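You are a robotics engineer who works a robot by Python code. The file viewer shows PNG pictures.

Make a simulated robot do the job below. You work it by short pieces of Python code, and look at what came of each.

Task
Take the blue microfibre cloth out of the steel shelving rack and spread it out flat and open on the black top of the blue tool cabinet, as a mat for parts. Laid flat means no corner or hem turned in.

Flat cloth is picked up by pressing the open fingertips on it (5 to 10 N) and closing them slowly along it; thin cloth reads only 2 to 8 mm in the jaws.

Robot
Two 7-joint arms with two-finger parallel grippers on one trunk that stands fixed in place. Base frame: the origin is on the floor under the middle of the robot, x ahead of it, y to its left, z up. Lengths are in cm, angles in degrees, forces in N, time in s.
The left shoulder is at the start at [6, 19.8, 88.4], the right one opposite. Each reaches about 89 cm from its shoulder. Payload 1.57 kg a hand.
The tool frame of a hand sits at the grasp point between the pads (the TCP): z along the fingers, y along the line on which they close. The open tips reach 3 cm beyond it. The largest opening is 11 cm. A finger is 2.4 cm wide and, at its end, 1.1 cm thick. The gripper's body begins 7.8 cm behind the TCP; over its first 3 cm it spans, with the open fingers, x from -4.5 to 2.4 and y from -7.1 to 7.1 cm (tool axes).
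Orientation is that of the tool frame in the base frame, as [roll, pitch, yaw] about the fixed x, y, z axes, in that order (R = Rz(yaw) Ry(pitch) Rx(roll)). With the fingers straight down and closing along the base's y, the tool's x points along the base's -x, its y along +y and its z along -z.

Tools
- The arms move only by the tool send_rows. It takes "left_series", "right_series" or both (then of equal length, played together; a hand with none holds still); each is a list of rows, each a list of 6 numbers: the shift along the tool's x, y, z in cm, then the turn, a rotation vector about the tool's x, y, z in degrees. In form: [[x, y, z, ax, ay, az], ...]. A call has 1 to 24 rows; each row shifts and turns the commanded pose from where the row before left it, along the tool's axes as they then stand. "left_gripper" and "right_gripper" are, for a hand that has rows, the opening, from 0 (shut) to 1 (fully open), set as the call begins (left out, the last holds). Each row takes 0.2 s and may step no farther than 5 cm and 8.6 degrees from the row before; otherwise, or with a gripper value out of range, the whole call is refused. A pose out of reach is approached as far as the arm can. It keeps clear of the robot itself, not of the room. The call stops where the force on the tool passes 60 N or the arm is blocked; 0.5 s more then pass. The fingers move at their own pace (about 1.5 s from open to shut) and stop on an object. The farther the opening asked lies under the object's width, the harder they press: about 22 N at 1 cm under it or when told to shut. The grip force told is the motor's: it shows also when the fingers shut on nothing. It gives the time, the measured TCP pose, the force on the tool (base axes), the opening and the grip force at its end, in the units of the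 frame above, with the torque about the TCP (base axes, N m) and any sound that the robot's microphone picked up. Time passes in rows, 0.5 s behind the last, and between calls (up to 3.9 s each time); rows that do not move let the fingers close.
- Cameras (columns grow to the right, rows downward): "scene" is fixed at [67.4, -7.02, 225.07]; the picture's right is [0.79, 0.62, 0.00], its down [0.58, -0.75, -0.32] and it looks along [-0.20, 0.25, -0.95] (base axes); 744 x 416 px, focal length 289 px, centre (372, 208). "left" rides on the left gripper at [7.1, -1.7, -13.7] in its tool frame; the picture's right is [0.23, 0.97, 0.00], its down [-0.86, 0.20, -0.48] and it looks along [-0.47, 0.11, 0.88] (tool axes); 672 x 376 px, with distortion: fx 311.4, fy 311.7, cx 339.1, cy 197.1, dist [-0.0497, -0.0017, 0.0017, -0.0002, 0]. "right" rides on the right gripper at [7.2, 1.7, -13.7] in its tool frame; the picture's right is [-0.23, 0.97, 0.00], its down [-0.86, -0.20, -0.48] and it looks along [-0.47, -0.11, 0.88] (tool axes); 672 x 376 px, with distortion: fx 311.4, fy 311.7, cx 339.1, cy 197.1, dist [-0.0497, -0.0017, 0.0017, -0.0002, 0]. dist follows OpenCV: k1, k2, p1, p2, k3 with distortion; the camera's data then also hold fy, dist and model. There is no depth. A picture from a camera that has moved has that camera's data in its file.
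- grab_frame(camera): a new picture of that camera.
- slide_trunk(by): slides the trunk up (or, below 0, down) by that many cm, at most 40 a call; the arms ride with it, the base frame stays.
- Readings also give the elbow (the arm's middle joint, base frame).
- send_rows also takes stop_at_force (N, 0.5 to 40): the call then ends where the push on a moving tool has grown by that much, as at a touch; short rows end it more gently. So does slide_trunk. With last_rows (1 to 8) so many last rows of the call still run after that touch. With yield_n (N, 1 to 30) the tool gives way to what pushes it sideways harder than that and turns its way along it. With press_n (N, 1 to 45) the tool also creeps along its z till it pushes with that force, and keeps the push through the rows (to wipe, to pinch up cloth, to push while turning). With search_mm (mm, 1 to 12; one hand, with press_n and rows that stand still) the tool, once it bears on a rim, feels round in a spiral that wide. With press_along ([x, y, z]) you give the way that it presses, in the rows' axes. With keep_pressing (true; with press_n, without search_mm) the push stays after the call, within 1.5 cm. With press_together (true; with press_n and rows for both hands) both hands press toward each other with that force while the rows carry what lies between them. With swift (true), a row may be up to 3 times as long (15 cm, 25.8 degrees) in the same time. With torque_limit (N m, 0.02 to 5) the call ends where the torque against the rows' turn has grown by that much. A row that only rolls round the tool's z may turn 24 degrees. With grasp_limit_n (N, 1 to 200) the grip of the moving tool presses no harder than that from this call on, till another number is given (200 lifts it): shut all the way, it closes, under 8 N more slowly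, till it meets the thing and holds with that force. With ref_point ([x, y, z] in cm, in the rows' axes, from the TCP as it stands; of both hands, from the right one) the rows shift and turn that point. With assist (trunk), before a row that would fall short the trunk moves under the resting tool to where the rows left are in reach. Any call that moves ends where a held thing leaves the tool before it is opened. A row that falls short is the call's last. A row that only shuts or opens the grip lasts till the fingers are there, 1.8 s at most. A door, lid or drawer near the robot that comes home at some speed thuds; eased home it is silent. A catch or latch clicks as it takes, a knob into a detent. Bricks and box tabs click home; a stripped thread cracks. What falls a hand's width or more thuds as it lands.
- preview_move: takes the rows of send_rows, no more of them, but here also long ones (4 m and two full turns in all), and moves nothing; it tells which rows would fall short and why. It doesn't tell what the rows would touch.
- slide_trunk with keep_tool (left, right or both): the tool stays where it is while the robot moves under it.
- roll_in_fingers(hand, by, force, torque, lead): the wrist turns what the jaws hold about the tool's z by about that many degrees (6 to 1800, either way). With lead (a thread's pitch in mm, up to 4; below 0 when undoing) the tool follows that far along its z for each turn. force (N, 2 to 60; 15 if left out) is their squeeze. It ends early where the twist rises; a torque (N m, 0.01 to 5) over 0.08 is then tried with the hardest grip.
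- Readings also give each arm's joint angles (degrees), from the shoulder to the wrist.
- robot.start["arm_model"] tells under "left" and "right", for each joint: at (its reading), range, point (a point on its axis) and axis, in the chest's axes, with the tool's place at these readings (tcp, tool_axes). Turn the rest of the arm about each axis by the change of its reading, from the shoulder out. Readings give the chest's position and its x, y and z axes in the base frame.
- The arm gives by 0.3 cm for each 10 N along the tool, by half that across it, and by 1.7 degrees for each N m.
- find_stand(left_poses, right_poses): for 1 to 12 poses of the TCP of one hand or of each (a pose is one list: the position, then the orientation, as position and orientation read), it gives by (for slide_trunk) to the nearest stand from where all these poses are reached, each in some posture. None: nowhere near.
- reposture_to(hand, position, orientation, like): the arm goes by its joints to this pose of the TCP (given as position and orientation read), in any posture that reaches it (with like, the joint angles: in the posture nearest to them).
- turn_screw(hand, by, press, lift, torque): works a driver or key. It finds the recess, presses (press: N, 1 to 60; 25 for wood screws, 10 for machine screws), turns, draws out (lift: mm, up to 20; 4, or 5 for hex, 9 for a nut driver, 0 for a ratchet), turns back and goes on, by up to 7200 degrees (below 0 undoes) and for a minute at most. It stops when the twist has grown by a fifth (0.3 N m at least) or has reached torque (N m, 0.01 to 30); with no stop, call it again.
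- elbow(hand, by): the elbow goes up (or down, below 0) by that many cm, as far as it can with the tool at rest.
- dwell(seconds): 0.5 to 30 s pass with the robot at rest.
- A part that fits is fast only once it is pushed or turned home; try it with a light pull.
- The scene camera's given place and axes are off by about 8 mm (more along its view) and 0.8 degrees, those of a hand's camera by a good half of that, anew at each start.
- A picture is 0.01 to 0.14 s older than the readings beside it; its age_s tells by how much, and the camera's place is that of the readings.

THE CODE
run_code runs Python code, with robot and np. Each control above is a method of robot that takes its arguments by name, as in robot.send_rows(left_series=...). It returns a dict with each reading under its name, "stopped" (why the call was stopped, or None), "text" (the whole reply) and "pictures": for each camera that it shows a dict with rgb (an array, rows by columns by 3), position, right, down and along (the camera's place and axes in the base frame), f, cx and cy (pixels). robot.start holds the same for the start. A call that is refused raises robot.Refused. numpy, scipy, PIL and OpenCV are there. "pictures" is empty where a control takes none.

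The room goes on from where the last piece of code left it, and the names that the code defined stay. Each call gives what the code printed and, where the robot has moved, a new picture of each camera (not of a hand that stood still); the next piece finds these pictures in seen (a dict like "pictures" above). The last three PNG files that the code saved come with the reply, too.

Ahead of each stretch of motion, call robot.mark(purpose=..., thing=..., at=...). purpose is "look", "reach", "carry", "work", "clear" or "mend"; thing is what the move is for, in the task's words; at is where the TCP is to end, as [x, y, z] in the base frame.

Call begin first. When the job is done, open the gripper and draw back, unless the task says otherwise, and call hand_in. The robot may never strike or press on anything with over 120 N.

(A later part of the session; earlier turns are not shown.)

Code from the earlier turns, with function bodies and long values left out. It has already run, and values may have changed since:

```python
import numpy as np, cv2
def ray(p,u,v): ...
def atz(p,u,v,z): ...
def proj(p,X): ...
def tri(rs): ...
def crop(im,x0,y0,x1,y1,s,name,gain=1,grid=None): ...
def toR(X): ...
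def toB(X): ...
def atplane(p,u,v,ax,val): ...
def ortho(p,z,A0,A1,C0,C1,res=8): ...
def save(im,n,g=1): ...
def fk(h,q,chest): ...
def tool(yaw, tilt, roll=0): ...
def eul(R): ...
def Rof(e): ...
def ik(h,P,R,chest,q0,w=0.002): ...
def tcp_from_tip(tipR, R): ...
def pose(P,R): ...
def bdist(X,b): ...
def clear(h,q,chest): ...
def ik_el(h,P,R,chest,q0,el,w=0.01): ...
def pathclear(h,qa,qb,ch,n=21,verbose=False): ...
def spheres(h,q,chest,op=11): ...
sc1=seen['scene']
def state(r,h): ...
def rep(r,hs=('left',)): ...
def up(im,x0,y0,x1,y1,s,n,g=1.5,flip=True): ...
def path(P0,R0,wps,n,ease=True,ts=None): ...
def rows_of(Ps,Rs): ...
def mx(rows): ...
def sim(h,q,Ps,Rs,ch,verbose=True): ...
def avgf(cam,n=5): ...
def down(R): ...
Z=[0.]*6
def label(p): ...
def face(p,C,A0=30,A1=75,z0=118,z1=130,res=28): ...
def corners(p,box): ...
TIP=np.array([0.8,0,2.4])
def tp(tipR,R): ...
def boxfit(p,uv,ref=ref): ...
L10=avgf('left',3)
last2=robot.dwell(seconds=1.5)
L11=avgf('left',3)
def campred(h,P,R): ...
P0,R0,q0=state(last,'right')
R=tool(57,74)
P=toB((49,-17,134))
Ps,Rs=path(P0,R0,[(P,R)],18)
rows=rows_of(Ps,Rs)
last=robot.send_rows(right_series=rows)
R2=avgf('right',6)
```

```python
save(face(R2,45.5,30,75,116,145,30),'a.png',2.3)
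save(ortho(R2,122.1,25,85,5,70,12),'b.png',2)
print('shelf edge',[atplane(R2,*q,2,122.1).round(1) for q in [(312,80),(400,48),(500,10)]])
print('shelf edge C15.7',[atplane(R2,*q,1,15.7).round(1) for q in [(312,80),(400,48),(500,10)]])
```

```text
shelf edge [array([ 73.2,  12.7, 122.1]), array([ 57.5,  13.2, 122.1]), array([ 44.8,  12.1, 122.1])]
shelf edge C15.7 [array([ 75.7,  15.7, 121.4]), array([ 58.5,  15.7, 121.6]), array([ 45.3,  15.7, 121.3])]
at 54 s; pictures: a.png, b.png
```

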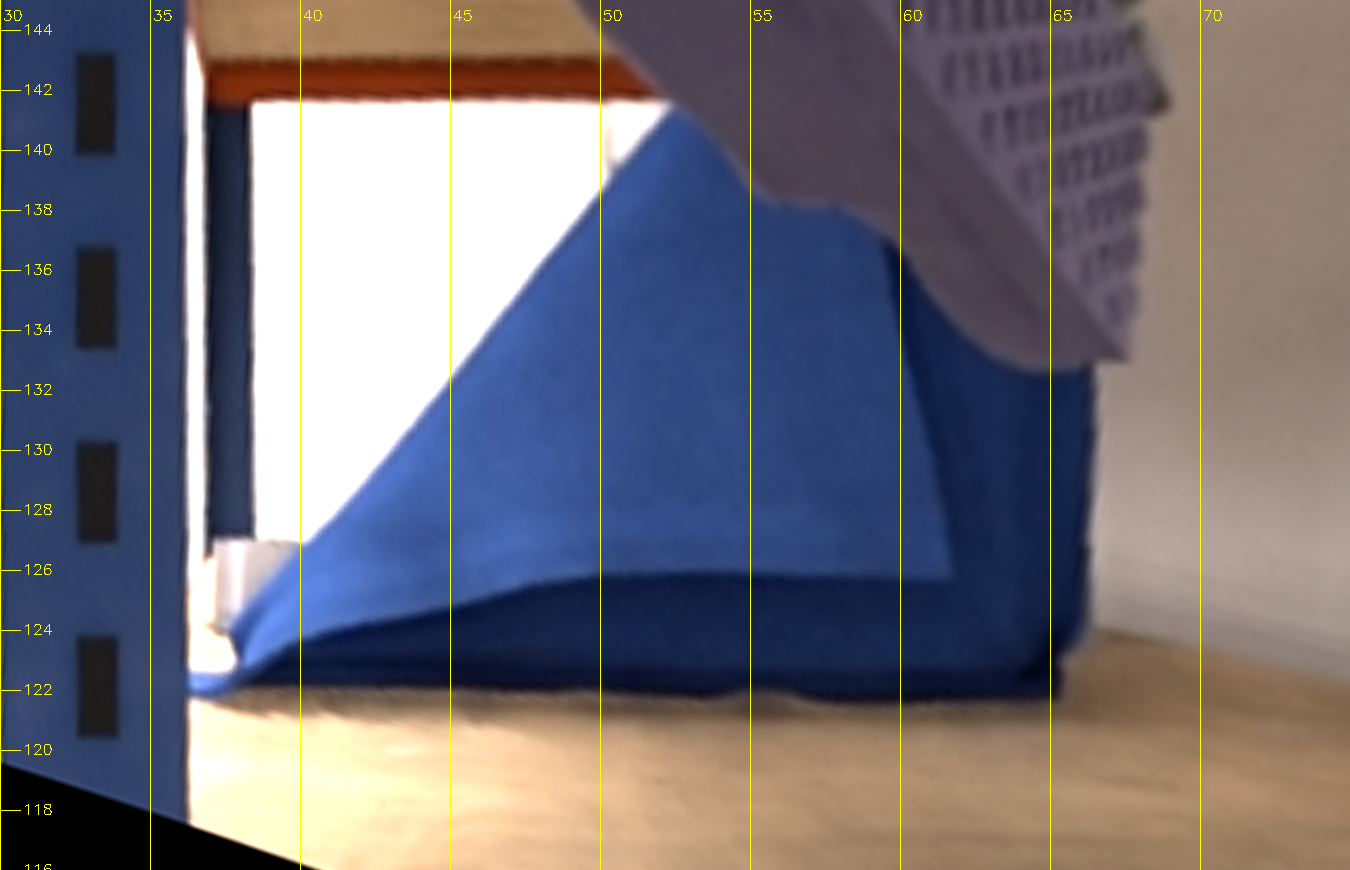

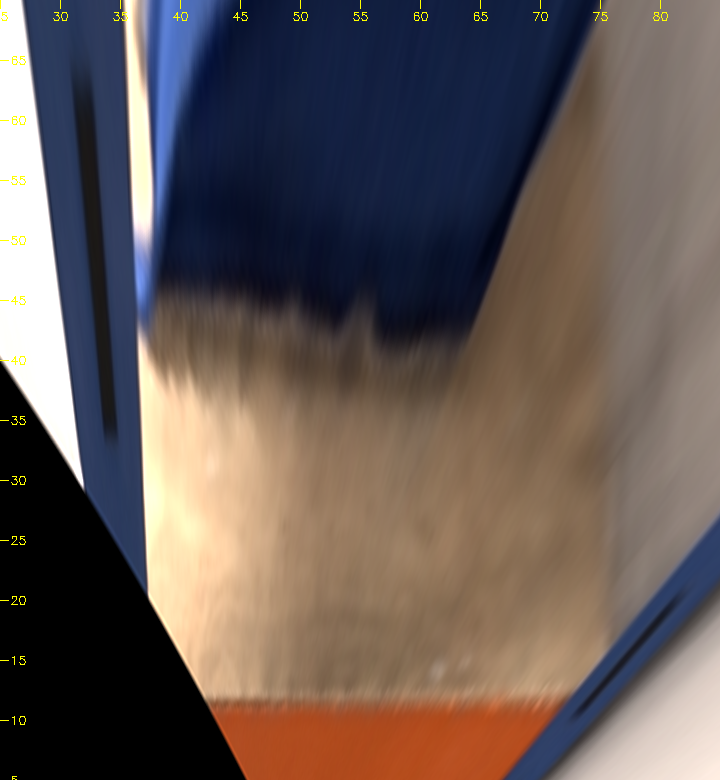

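```python
P0,R0,q0=state(last,'left');print(toR(P0+R0@TIP))
R=tool(71,119)
Ps,Rs=path(P0,R0,[(tp((62,35,154.8),R),R)],6,ease=False);rows=rows_of(Ps,Rs);print(mx(rows))
sim('left',q0,Ps,Rs,113.4)
robot.mark(purpose='work',thing='blue microfibre cloth',at=[float(x) for x in Ps[-1]])
last=robot.send_rows(left_series=rows+[Z]*3,stop_at_force=6);rep(last);print(last['text'][:300])
if 'left_mean force' in last: print(toR(last['left_mean force']))
R3=avgf('right',4);s11=avgf('scene',3)
save(np.vstack([face(p,45.5,30,75,118,136,28) for p in (R2,R3)]),'a.png',2.3)
crop(s11['rgb'].clip(0,255).astype(np.uint8),320,50,420,120,10,'c.png',2,10)
```

```text
[ 61.9   39.39 154.4 ]
(np.float64(0.7), np.float64(0.5))
[ 61.  36. 154.] [ 123.  -36.   48.   99. -108.   51.  121.] 0.0 [ 25.   0. 142.] [(1.6, 'board', 'fing'), (3.2, 'top', 'body')]
[ 61.  36. 154.] [ 123.  -37.   48.  100. -108.   51.  121.] 0.0 [ 24.  -0. 142.] [(1.5, 'board', 'fing'), (3.0, 'top', 'body')]
[ 61.  35. 154.] [ 123.  -38.   48.  100. -108.   52.  121.] 0.0 [ 24.  -1. 142.] [(1.5, 'board', 'fing'), (2.8, 'top', 'body')]
[ 61.  34. 154.] [ 123.  -39.   49.  101. -108.   52.  121.] 0.0 [ 24.  -1. 142.] [(1.4, 'board', 'fing'), (2.4, 'top', 'body')]
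[ 61.  33. 154.] [ 123.  -39.   49.  101. -107.   53.  121.] 0.0 [ 24.  -1. 142.] [(1.4, 'board', 'fing'), (2.0, 'top', 'body')]
[ 61.  33. 154.] [ 122.  -40.   49.  101. -107.   53.  121.] 0.0 [ 24.  -2. 142.] [(1.3, 'board', 'fing'), (1.6, 'top', 'body')]
left TCP [ 61.1   32.89 154.35] z [0.28 0.83 0.48] y [-0.95  0.33 -0.  ] elbow [ 21.8    2.4  143.35] [ 110.9  -33.    47.1  101.6 -113.2   61.5  117.4] F [-4.8, 2.5, -19.0] op 0.25 21.7 [(1.2, 'board', 'fing'), (1.5, 'top', 'body'), (4.2, 'postF', 'fore')]
stopped None chest 113.32 t 56.8
t: 56.8
left_position: [19.95, 66.46, 154.35]
left_orientation: [-0.2, 61.1, 115.8]
left_ft_force: [-4.8, 2.5, -19.0]
left_mean force: [-5.2, 2.34, -18.71]
left_wrist_torque: [-0.11, -0.03, 0.04]
left_opening: 0.25
left_finger_force: 21.7
left_joint angles: [110.9, -33.0, 47.1, 101.6, -113.2, 61.5, 
[ -2.02   5.33 -18.71]
at 58 s; pictures: scene, left, a.png, c.png
```

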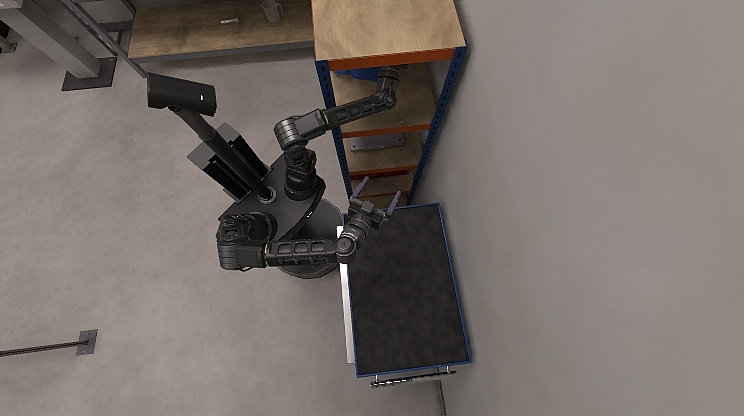

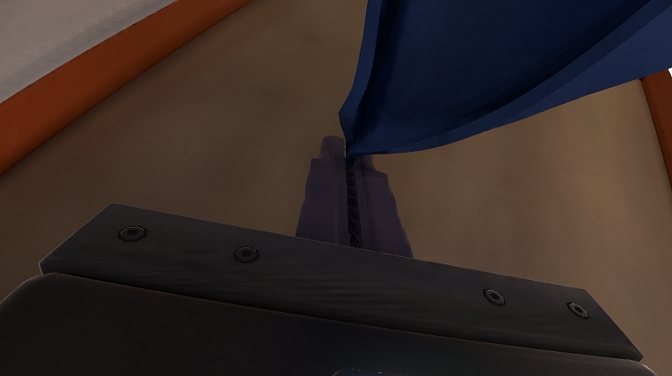

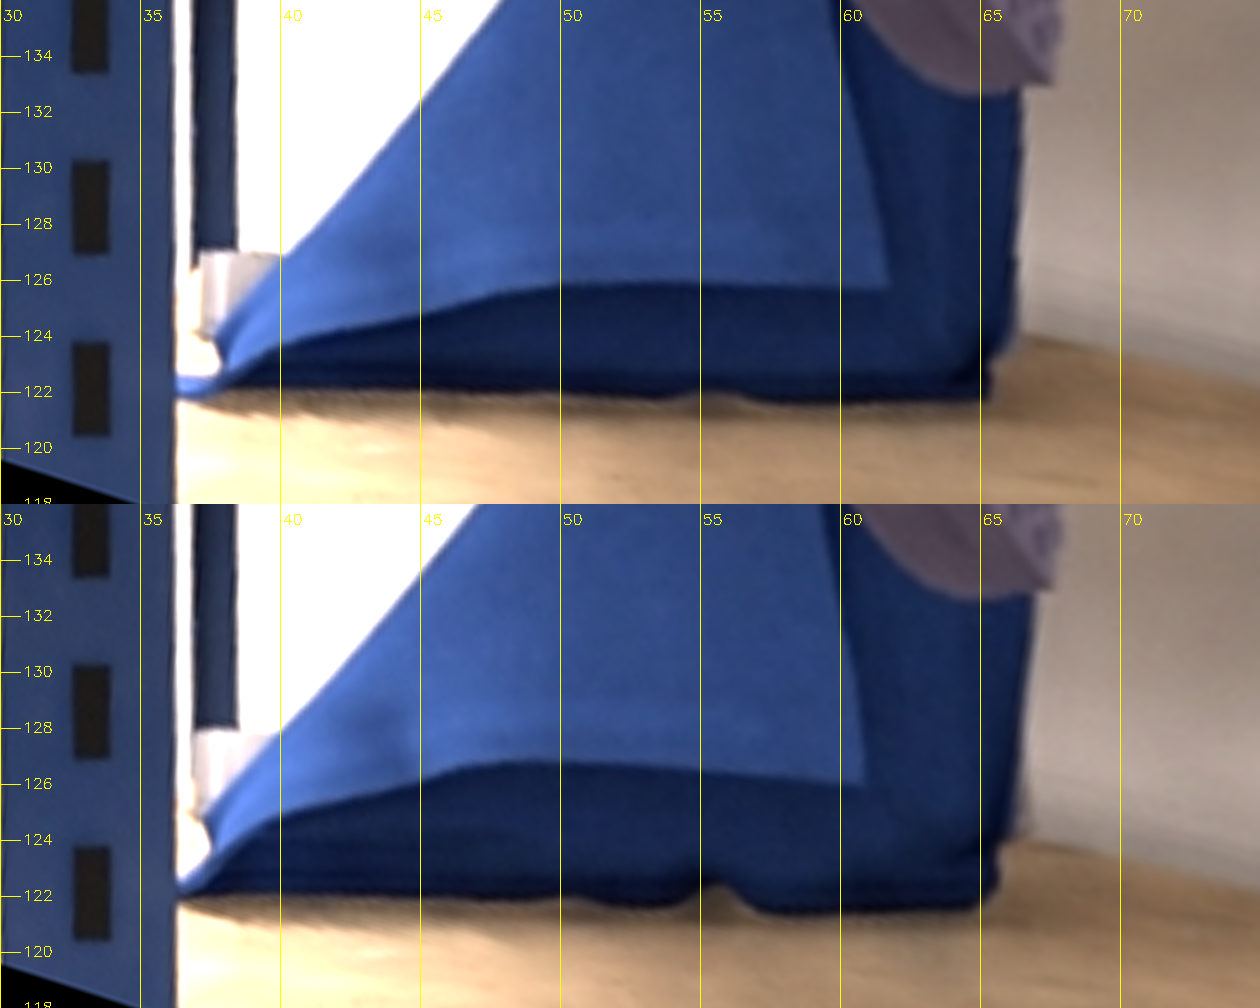

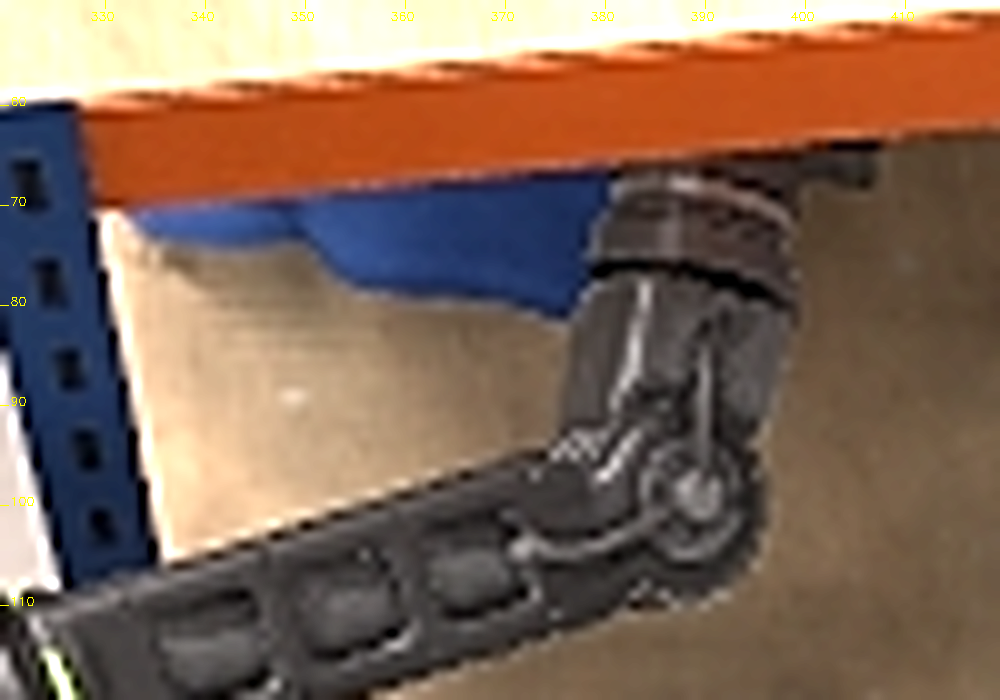

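```python
R3=avgf('right',12)
g=(np.clip(face(R3,45.5,34,70,120,131,40)/255*3,0,1)**0.6*255);save(g,'a.png')
def sim2d(hand,mu=.29,k=450,T=1.2,L0=None,th0=8,phi=45,verbose=False):
    m=3.8;D=.223;h=.035;I=m*(D*D+h*h)/12;g=9.81;dt=2e-4
    # u toward the robot (-C); far bottom edge at u=0
    th=np.radians(th0);c=np.array([D/2*np.cos(th)-h/2*np.sin(th),D/2*np.sin(th)+h/2*np.cos(th)]);v=np.zeros(2);w=0;u0=c[0]
    rel=None;amax=0;Tm=0
    for i in range(int(T/dt)):
        t=i*dt;e=np.array([np.cos(th),np.sin(th)]);n=np.array([-np.sin(th),np.cos(th)])
        F=np.array([0,-m*g]);Mo=0
        for s in (-1,1):
            r=s*D/2*e-h/2*n;p=c+r;pv=v+w*np.array([-r[1],r[0]])
            f=np.zeros(2)
            if p[1]<0:
                N=max(0,-1e5*p[1]-300*pv[1]);f+=[-mu*N*np.tanh(pv[0]/.003),N]
            if s==1 and rel is None:
                d=hand(t)-p;Ln=np.linalg.norm(d)
                if L0 is None:L0=Ln-19.5/k
                Tn=max(0,k*(Ln-L0)-5*(pv@d/Ln)*0);f+=Tn*d/Ln;Tm=max(Tm,Tn)
                ang=np.degrees(np.arctan2(d@e,d@n))
                if p[1]>0.003:amax=max(amax,ang)
                if ang>phi and p[1]>0.003:rel=(round(t,2),round(p[1]*100,1))
            F+=f;Mo+=r[0]*f[1]-r[1]*f[0]
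        v+=F/m*dt;w+=Mo/I*dt;c+=v*dt;th+=w*dt
    return round((c[0]-u0)*100,1),rel,round(amax),round(Tm,1)
h0=np.array([.221+.088,.031+.297])
for dur,du,dz in ((.3,.20,-.07),(.4,.20,-.07),(.4,.25,-.10),(.6,.25,-.10),(.4,.2,-.04)):
    def hand(t):
        s=np.clip(t/dur,0,1);s=s*s*(3-2*s);return h0+np.array([du*s,dz*s**1.4])
    print(dur,du,dz,[sim2d(hand,phi=ph) for ph in (31,39,45,50)])
```

```text
0.3 0.2 -0.07 [(np.float64(0.4), (0.08, np.float64(3.1)), 31, np.float64(21.9)), (np.float64(0.9), (0.13, np.float64(3.4)), 39, np.float64(23.9)), (np.float64(1.6), (0.16, np.float64(3.7)), 45, np.float64(25.2)), (np.float64(2.7), (0.18, np.float64(4.0)), 50, np.float64(26.0))]
0.4 0.2 -0.07 [(np.float64(0.5), (0.11, np.float64(3.2)), 31, np.float64(21.7)), (np.float64(1.2), (0.17, np.float64(3.5)), 39, np.float64(22.8)), (np.float64(2.4), (0.21, np.float64(3.9)), 45, np.float64(23.2)), (np.float64(4.0), (0.24, np.float64(4.2)), 50, np.float64(23.4))]
0.4 0.25 -0.1 [(np.float64(0.4), (0.09, np.float64(3.2)), 31, np.float64(21.7)), (np.float64(1.0), (0.15, np.float64(3.4)), 39, np.float64(23.2)), (np.float64(1.9), (0.18, np.float64(3.7)), 45, np.float64(24.2)), (np.float64(3.1), (0.21, np.float64(4.0)), 50, np.float64(25.0))]
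0.6 0.25 -0.1 [(np.float64(0.6), (0.14, np.float64(3.2)), 31, np.float64(21.3)), (np.float64(1.8), (0.22, np.float64(3.6)), 39, np.float64(21.5)), (np.float64(3.6), (0.28, np.float64(3.8)), 45, np.float64(21.6)), (np.float64(25.9), None, 49, np.float64(21.8))]
0.4 0.2 -0.04 [(np.float64(0.5), (0.11, np.float64(3.2)), 31, np.float64(22.6)), (np.float64(1.3), (0.16, np.float64(3.8)), 39, np.float64(24.4)), (np.float64(2.4), (0.2, np.float64(4.4)), 45, np.float64(24.9)), (np.float64(3.8), (0.23, np.float64(5.1)), 50, np.float64(24.9))]
at 60 s; pictures: a.png
```

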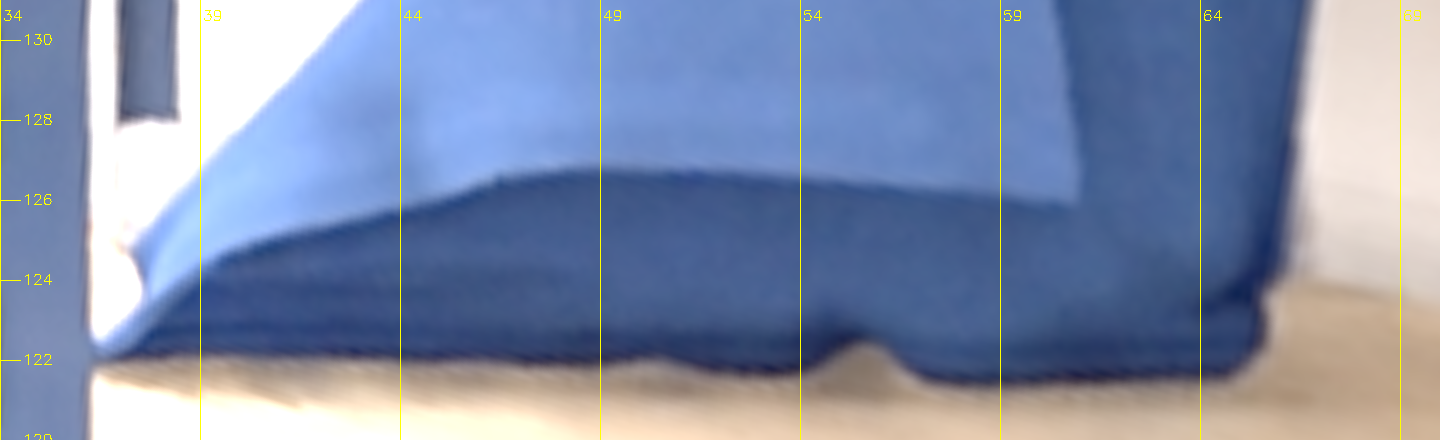

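```python
from scipy.signal import lfilter
def mkhand(steps,tau=.12,tau2=.04):
    tt=np.arange(0,2,1e-3);K=np.vstack([[0,0],np.cumsum(steps,0)]);tk=np.arange(len(K))*.2
    X=np.stack([np.interp(tt,tk,K[:,i]) for i in range(2)],1)
    for ta in (tau,tau2):
        a=1e-3/ta;X=lfilter([a],[1,-(1-a)],X,axis=0)
    return lambda t:h0+X[min(int(t*1000),len(X)-1)]
for steps in ([(.14,-.045)],[(.14,-.03)],[(.14,-.04),(.04,-.02)],[(.14,-.035),(.07,-.03)],[(.10,-.02),(.06,-.02)]):
    hd=mkhand(np.array(steps))
    print(steps,[tuple(float(y) if not isinstance(y,(tuple,type(None))) else (y and (y[0],float(y[1]))) for y in sim2d(hd,phi=ph,T=1.5)) for ph in (28,35,42,90)])
```

```text
[(0.14, -0.045)] [(0.4, (0.13, 2.9), 28.0, 20.1), (1.3, (0.23, 2.7), 35.0, 22.1), (19.8, None, 40.0, 22.5), (19.8, None, 40.0, 22.5)]
[(0.14, -0.03)] [(0.4, (0.13, 3.0), 28.0, 20.7), (1.3, (0.22, 3.2), 35.0, 22.5), (3.7, (0.3, 4.0), 42.0, 22.7), (23.7, None, 44.0, 23.1)]
[(0.14, -0.04), (0.04, -0.02)] [(0.4, (0.13, 3.0), 28.0, 20.3), (1.3, (0.22, 2.9), 35.0, 22.2), (4.4, (0.33, 3.3), 42.0, 22.6), (21.8, None, 43.0, 22.6)]
[(0.14, -0.035), (0.07, -0.03)] [(0.4, (0.13, 3.0), 28.0, 20.5), (1.3, (0.22, 3.1), 35.0, 22.4), (3.5, (0.3, 3.6), 42.0, 22.7), (25.2, None, 46.0, 22.7)]
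[(0.1, -0.02), (0.06, -0.02)] [(0.5, (0.15, 3.0), 28.0, 20.8), (1.7, (0.26, 3.4), 35.0, 21.6), (24.4, None, 40.0, 21.6), (24.4, None, 40.0, 21.6)]
at 60 s; pictures: none, as the robot has not moved
```

```python
P0,R0,q0=state(last,'left')
W=[((62,34.6,151),tool(70,110)),((62,33,146),tool(68,97)),((62.5,27,137),tool(62,70)),((63,20.5,129.5),tool(58,52))]
wps=[(tp(t,R),R) for t,R in W]
Ps,Rs=path(P0,R0,wps,20,ease=False,ts=np.array([0,.27,.45,.75,1]));rows=rows_of(Ps,Rs);print(mx(rows))
sim('left',q0,Ps,Rs,113.4)
print([round(float(np.linalg.norm(toR(P+R@TIP)-[62,44,122.3])),1) for P,R in zip(Ps,Rs)])
print(robot.preview_move(left_series=rows)['text'])
```

```text
(np.float64(1.9), np.float64(4.8))
[ 61.  33. 154.] [ 110.  -33.   47.  101. -112.   61.  116.] 0.0 [ 22.   3. 143.] [(1.7, 'board', 'fing'), (1.7, 'top', 'body')]
[ 61.  33. 153.] [ 110.  -33.   47.  102. -110.   61.  115.] 0.0 [ 22.   2. 143.] [(1.9, 'top', 'body'), (2.2, 'board', 'fing')]
[ 61.  33. 153.] [ 109.  -33.   47.  102. -109.   60.  115.] 0.0 [ 21.   2. 143.] [(2.2, 'top', 'body'), (2.9, 'board', 'fing')]
[ 61.  32. 152.] [ 108.  -33.   47.  103. -107.   60.  114.] 0.0 [ 21.   2. 143.] [(2.5, 'top', 'body'), (3.7, 'board', 'fing')]
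[ 61.  32. 151.] [ 107.  -33.   47.  103. -105.   60.  112.] 0.0 [ 21.   2. 143.] [(2.8, 'top', 'body'), (4.6, 'board', 'fing')]
[ 61.  32. 150.] [ 105.  -34.   46.  103. -102.   60.  110.] 0.0 [ 20.   3. 143.] [(3.2, 'top', 'body'), (5.0, 'postF', 'fore')]
[ 61.  32. 149.] [104. -34.  46. 104. -99.  60. 108.] 0.0 [ 20.   3. 144.] [(3.7, 'top', 'body'), (5.2, 'postF', 'fore')]
[ 61.  31. 148.] [101. -34.  46. 104. -95.  59. 105.] 0.0 [ 19.   3. 144.] [(4.2, 'top', 'body'), (5.5, 'postF', 'fore')]
[ 61.  31. 147.] [ 99. -34.  45. 104. -90.  59. 102.] 0.0 [ 19.   3. 144.] [(4.8, 'top', 'body'), (5.7, 'postF', 'fore')]
[ 61.  30. 145.] [ 96. -33.  44. 104. -85.  60.  98.] 0.0 [ 18.   4. 144.] [(5.3, 'top', 'body'), (5.8, 'postF', 'fore')]
[ 61.  29. 144.] [ 93. -33.  44. 103. -81.  61.  94.] 0.0 [ 18.   4. 144.] [(5.5, 'top', 'wrist'), (6.0, 'postF', 'fore')]
[ 61.  28. 143.] [ 91. -32.  43. 102. -76.  62.  90.] 0.0 [ 17.   5. 144.] [(5.6, 'top', 'wrist'), (6.1, 'postF', 'fore')]
[ 61.  27. 141.] [ 88. -31.  43. 102. -71.  63.  87.] 0.0 [ 17.   6. 144.] [(5.8, 'top', 'wrist'), (6.0, 'postF', 'elbow')]
[ 61.  26. 140.] [ 86. -30.  43. 101. -67.  65.  85.] 0.0 [ 17.   6. 144.] [(5.7, 'postF', 'elbow'), (6.0, 'top', 'body')]
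[ 62.  25. 139.] [ 84. -29.  43. 100. -64.  66.  83.] 0.0 [ 17.   7. 144.] [(5.4, 'postF', 'elbow'), (6.4, 'top', 'body')]
[ 62.  24. 137.] [ 83. -28.  43.  99. -61.  67.  81.] 0.0 [ 17.   8. 144.] [(5.1, 'postF', 'elbow'), (6.4, 'postB', 'fing')]
[ 62.  23. 136.] [ 81. -27.  44.  99. -58.  69.  80.] 0.0 [ 18.   8. 144.] [(4.7, 'postF', 'elbow'), (5.9, 'postB', 'fing')]
[ 62.  22. 134.] [ 80. -26.  44.  98. -55.  70.  79.] 0.0 [ 18.   9. 144.] [(4.3, 'postF', 'elbow'), (5.7, 'postB', 'fing')]
[ 62.  21. 133.] [ 80. -25.  45.  98. -53.  71.  79.] 0.0 [ 19.   9. 144.] [(3.9, 'postF', 'elbow'), (5.6, 'postB', 'fing')]
[ 62.  19. 132.] [ 79. -23.  46.  98. -51.  72.  79.] 0.0 [ 19.  10. 144.] [(3.4, 'postF', 'elbow'), (5.5, 'postB', 'fing')]
[33.7, 33.3, 32.7, 32.1, 31.3, 30.5, 29.6, 28.5, 27.3, 26.1, 25.1, 24.3, 23.5, 23.0, 22.7, 22.5, 22.5, 22.7, 23.1, 23.8, 24.6]
every row is in reach
at 60 s; pictures: scene
```

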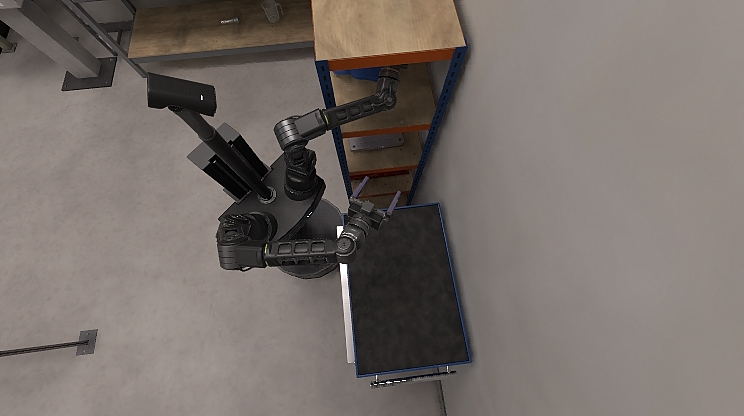

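```python
W=[((62,34.5,151),tool(70,110)),((62,32,145),tool(66,95)),((62.5,26,140),tool(61,76))]
wps=[(tp(t,R),R) for t,R in W]
Ps,Rs=path(P0,R0,wps,15,ease=False,ts=np.array([0,.37,.68,1]));rows=rows_of(Ps,Rs);print(mx(rows))
robot.mark(purpose='mend',thing='blue microfibre cloth',at=[float(x) for x in Ps[-1]])
last=robot.send_rows(left_series=rows);rep(last);print(last['text'][-300:])
R4=avgf('right',6)
save(np.vstack([face(p,45.5,30,75,118,136,28) for p in (R3,R4)]),'a.png',2.3)
```

```text
(np.float64(1.7), np.float64(4.1))
left TCP [ 61.37  23.68 141.4 ] z [ 0.47  0.85 -0.22] y [-0.88  0.48  0.  ] elbow [ 16.55   5.59 144.26] [ 85.6 -32.2  45.7 100.7 -68.6  65.5  85.1] F [-0.8, 0.4, -1.2] op 0.25 22.0 [(5.5, 'top', 'body'), (6.5, 'postB', 'fing'), (7.4, 'postF', 'elbow')]
stopped None chest 113.44 t 63.9
15.5, 34.5, 24.8, 71.8, 42.5, 61.6, -81.4]
right_elbow: [24.86, -21.52, 137.91]
left joints allow a turn about the tool's z of: [260.0, -130.0]
trunk travel left (down, up): [-58.2, 0.8]
chest position: [0.2, 0.13, 113.44]
chest axes: [[1.0, 0.0, -0.0012], [0.0, 1.0, -0.0007], [0.0012, 0.0007, 1.0]]
at 64 s; pictures: scene, left, a.png
```

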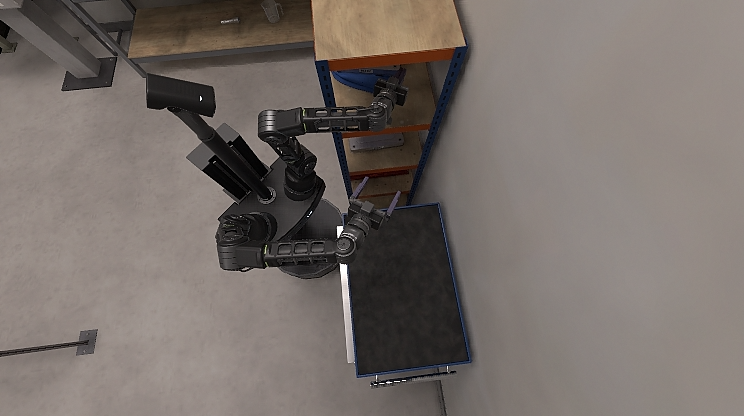

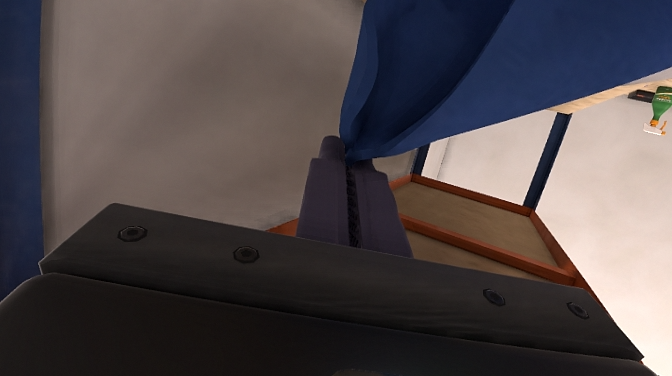

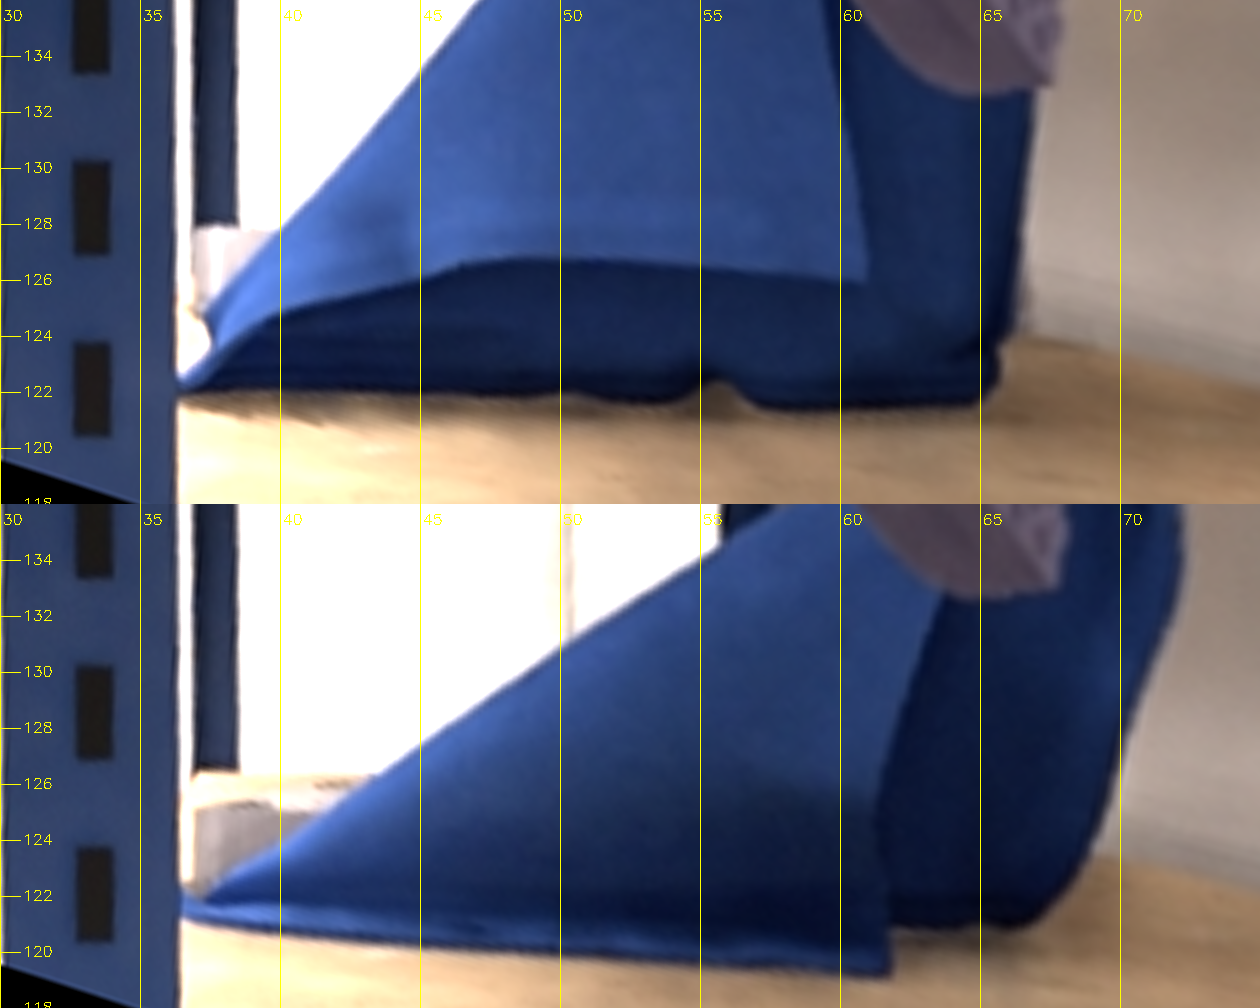

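```python
s12=avgf('scene',8)
crop(s12['rgb'].clip(0,255).astype(np.uint8),320,50,420,120,12,'c.png',2,10)
save(np.hstack([ortho(p,122.3,30,80,10,60,14) for p in (sc1,s12)]),'b.png',2)
```

```text
at 64 s; pictures: c.png, b.png
```

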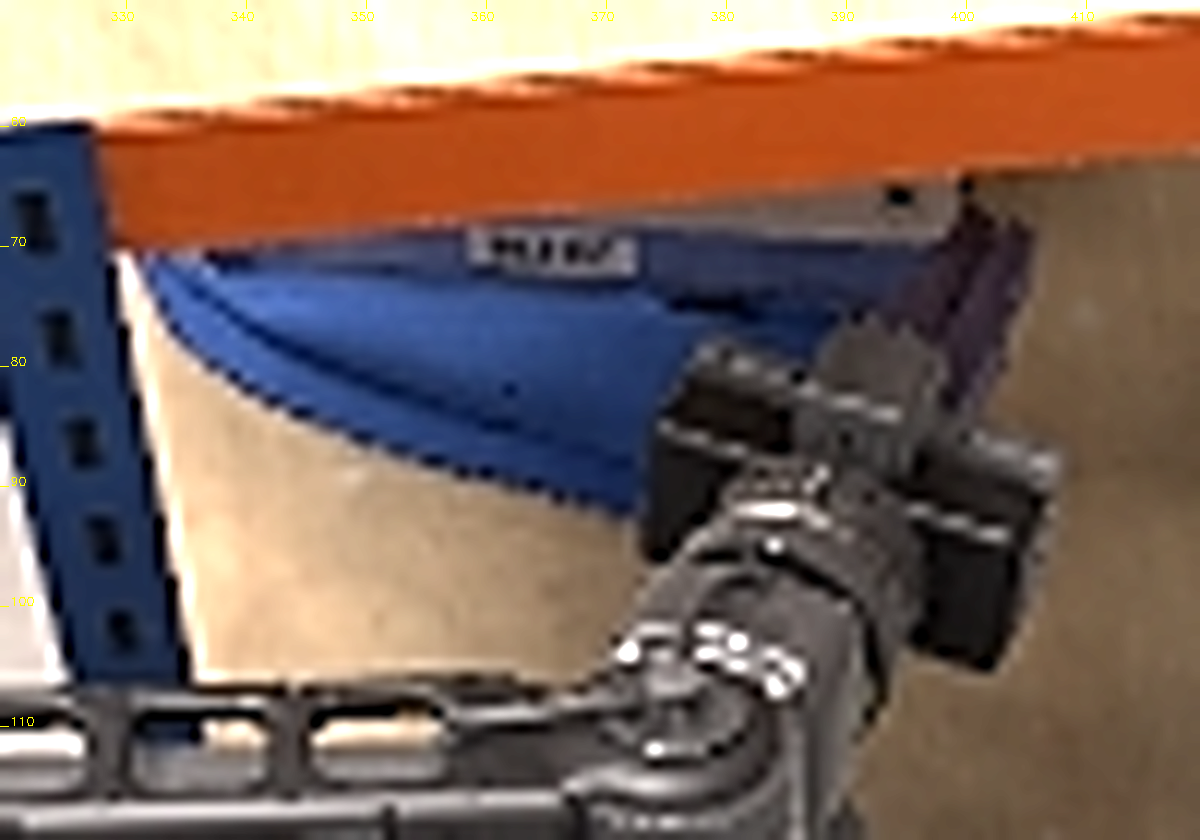

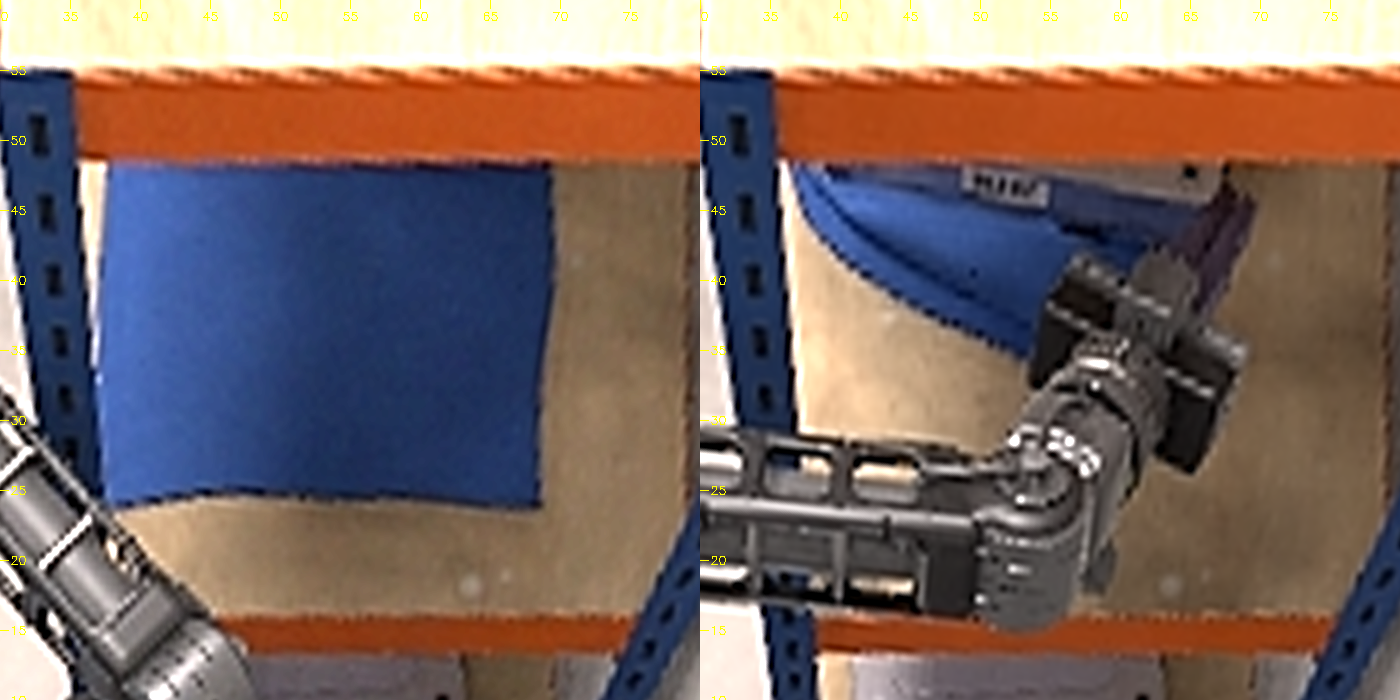

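```python
P0,R0,q0=state(last,'left')
W=[((63,20.5,134),tool(57,61)),((63,17.5,127),tool(54,50))]
wps=[(tp(t,R),R) for t,R in W]
Ps,Rs=path(P0,R0,wps,9);rows=rows_of(Ps,Rs);print(mx(rows))
sim('left',q0,Ps,Rs,113.4)
robot.mark(purpose='mend',thing='blue microfibre cloth',at=[float(x) for x in Ps[-1]])
last=robot.send_rows(left_series=rows);rep(last)
L12=avgf('left',6);s13=avgf('scene',6);R5=avgf('right',6)
up(L12['rgb'],280,90,672,300,4,'a.png',2)
save(np.hstack([ortho(p,122.3,30,80,10,60,14) for p in (sc1,s13)]),'b.png',2)
up(R5['rgb'],390,10,630,130,6,'c.png',1.8)
```

```text
(np.float64(2.2), np.float64(3.8))
[ 61.  23. 141.] [ 85. -32.  46. 100. -67.  66.  84.] 0.0 [ 17.   6. 144.] [(5.8, 'top', 'body'), (6.2, 'postB', 'fing')]
[ 62.  22. 140.] [ 84. -30.  47.  99. -64.  68.  83.] 0.0 [ 17.   7. 144.] [(5.9, 'postB', 'fing'), (6.1, 'top', 'body')]
[ 62.  21. 139.] [ 83. -29.  47.  98. -62.  69.  81.] 0.0 [ 17.   7. 144.] [(5.8, 'postB', 'fing'), (6.6, 'postF', 'elbow')]
[ 62.  20. 137.] [ 81. -28.  48.  98. -59.  70.  80.] 0.0 [ 17.   8. 144.] [(5.7, 'postB', 'fing'), (6.2, 'postF', 'elbow')]
[ 62.  19. 136.] [ 80. -27.  48.  98. -56.  71.  80.] 0.0 [ 18.   8. 144.] [(5.7, 'postB', 'fing'), (5.7, 'postF', 'elbow')]
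[ 62.  18. 134.] [ 79. -26.  48.  98. -54.  71.  79.] 0.0 [ 18.   9. 144.] [(5.3, 'postF', 'elbow'), (5.7, 'postB', 'fing')]
[ 62.  17. 132.] [ 78. -25.  48.  99. -52.  71.  79.] 0.0 [ 18.   9. 144.] [(4.9, 'postF', 'elbow'), (5.7, 'postB', 'fing')]
[ 62.  17. 130.] [ 77. -24.  47. 101. -50.  70.  80.] 0.0 [ 18.   9. 144.] [(4.5, 'postF', 'elbow'), (5.5, 'shelf', 'fing')]
[ 62.  16. 129.] [ 77. -24.  47. 102. -49.  70.  80.] 0.0 [ 19.  10. 144.] [(4.2, 'postF', 'elbow'), (4.3, 'shelf', 'fing')]
left TCP [ 62.17  16.55 129.39] z [ 0.45  0.62 -0.64] y [-0.81  0.58  0.  ] elbow [ 18.17   8.57 144.49] [ 80.4 -25.4  48.7 101.1 -46.8  69.   78.1] F [-4.7, 0.1, -1.4] op 0.25 21.6 [(4.6, 'shelf', 'fing'), (5.0, 'postF', 'elbow'), (6.0, 'postB', 'fing')]
stopped None chest 113.47 t 66.2
at 66 s; pictures: scene, left, a.png, b.png, c.png
```

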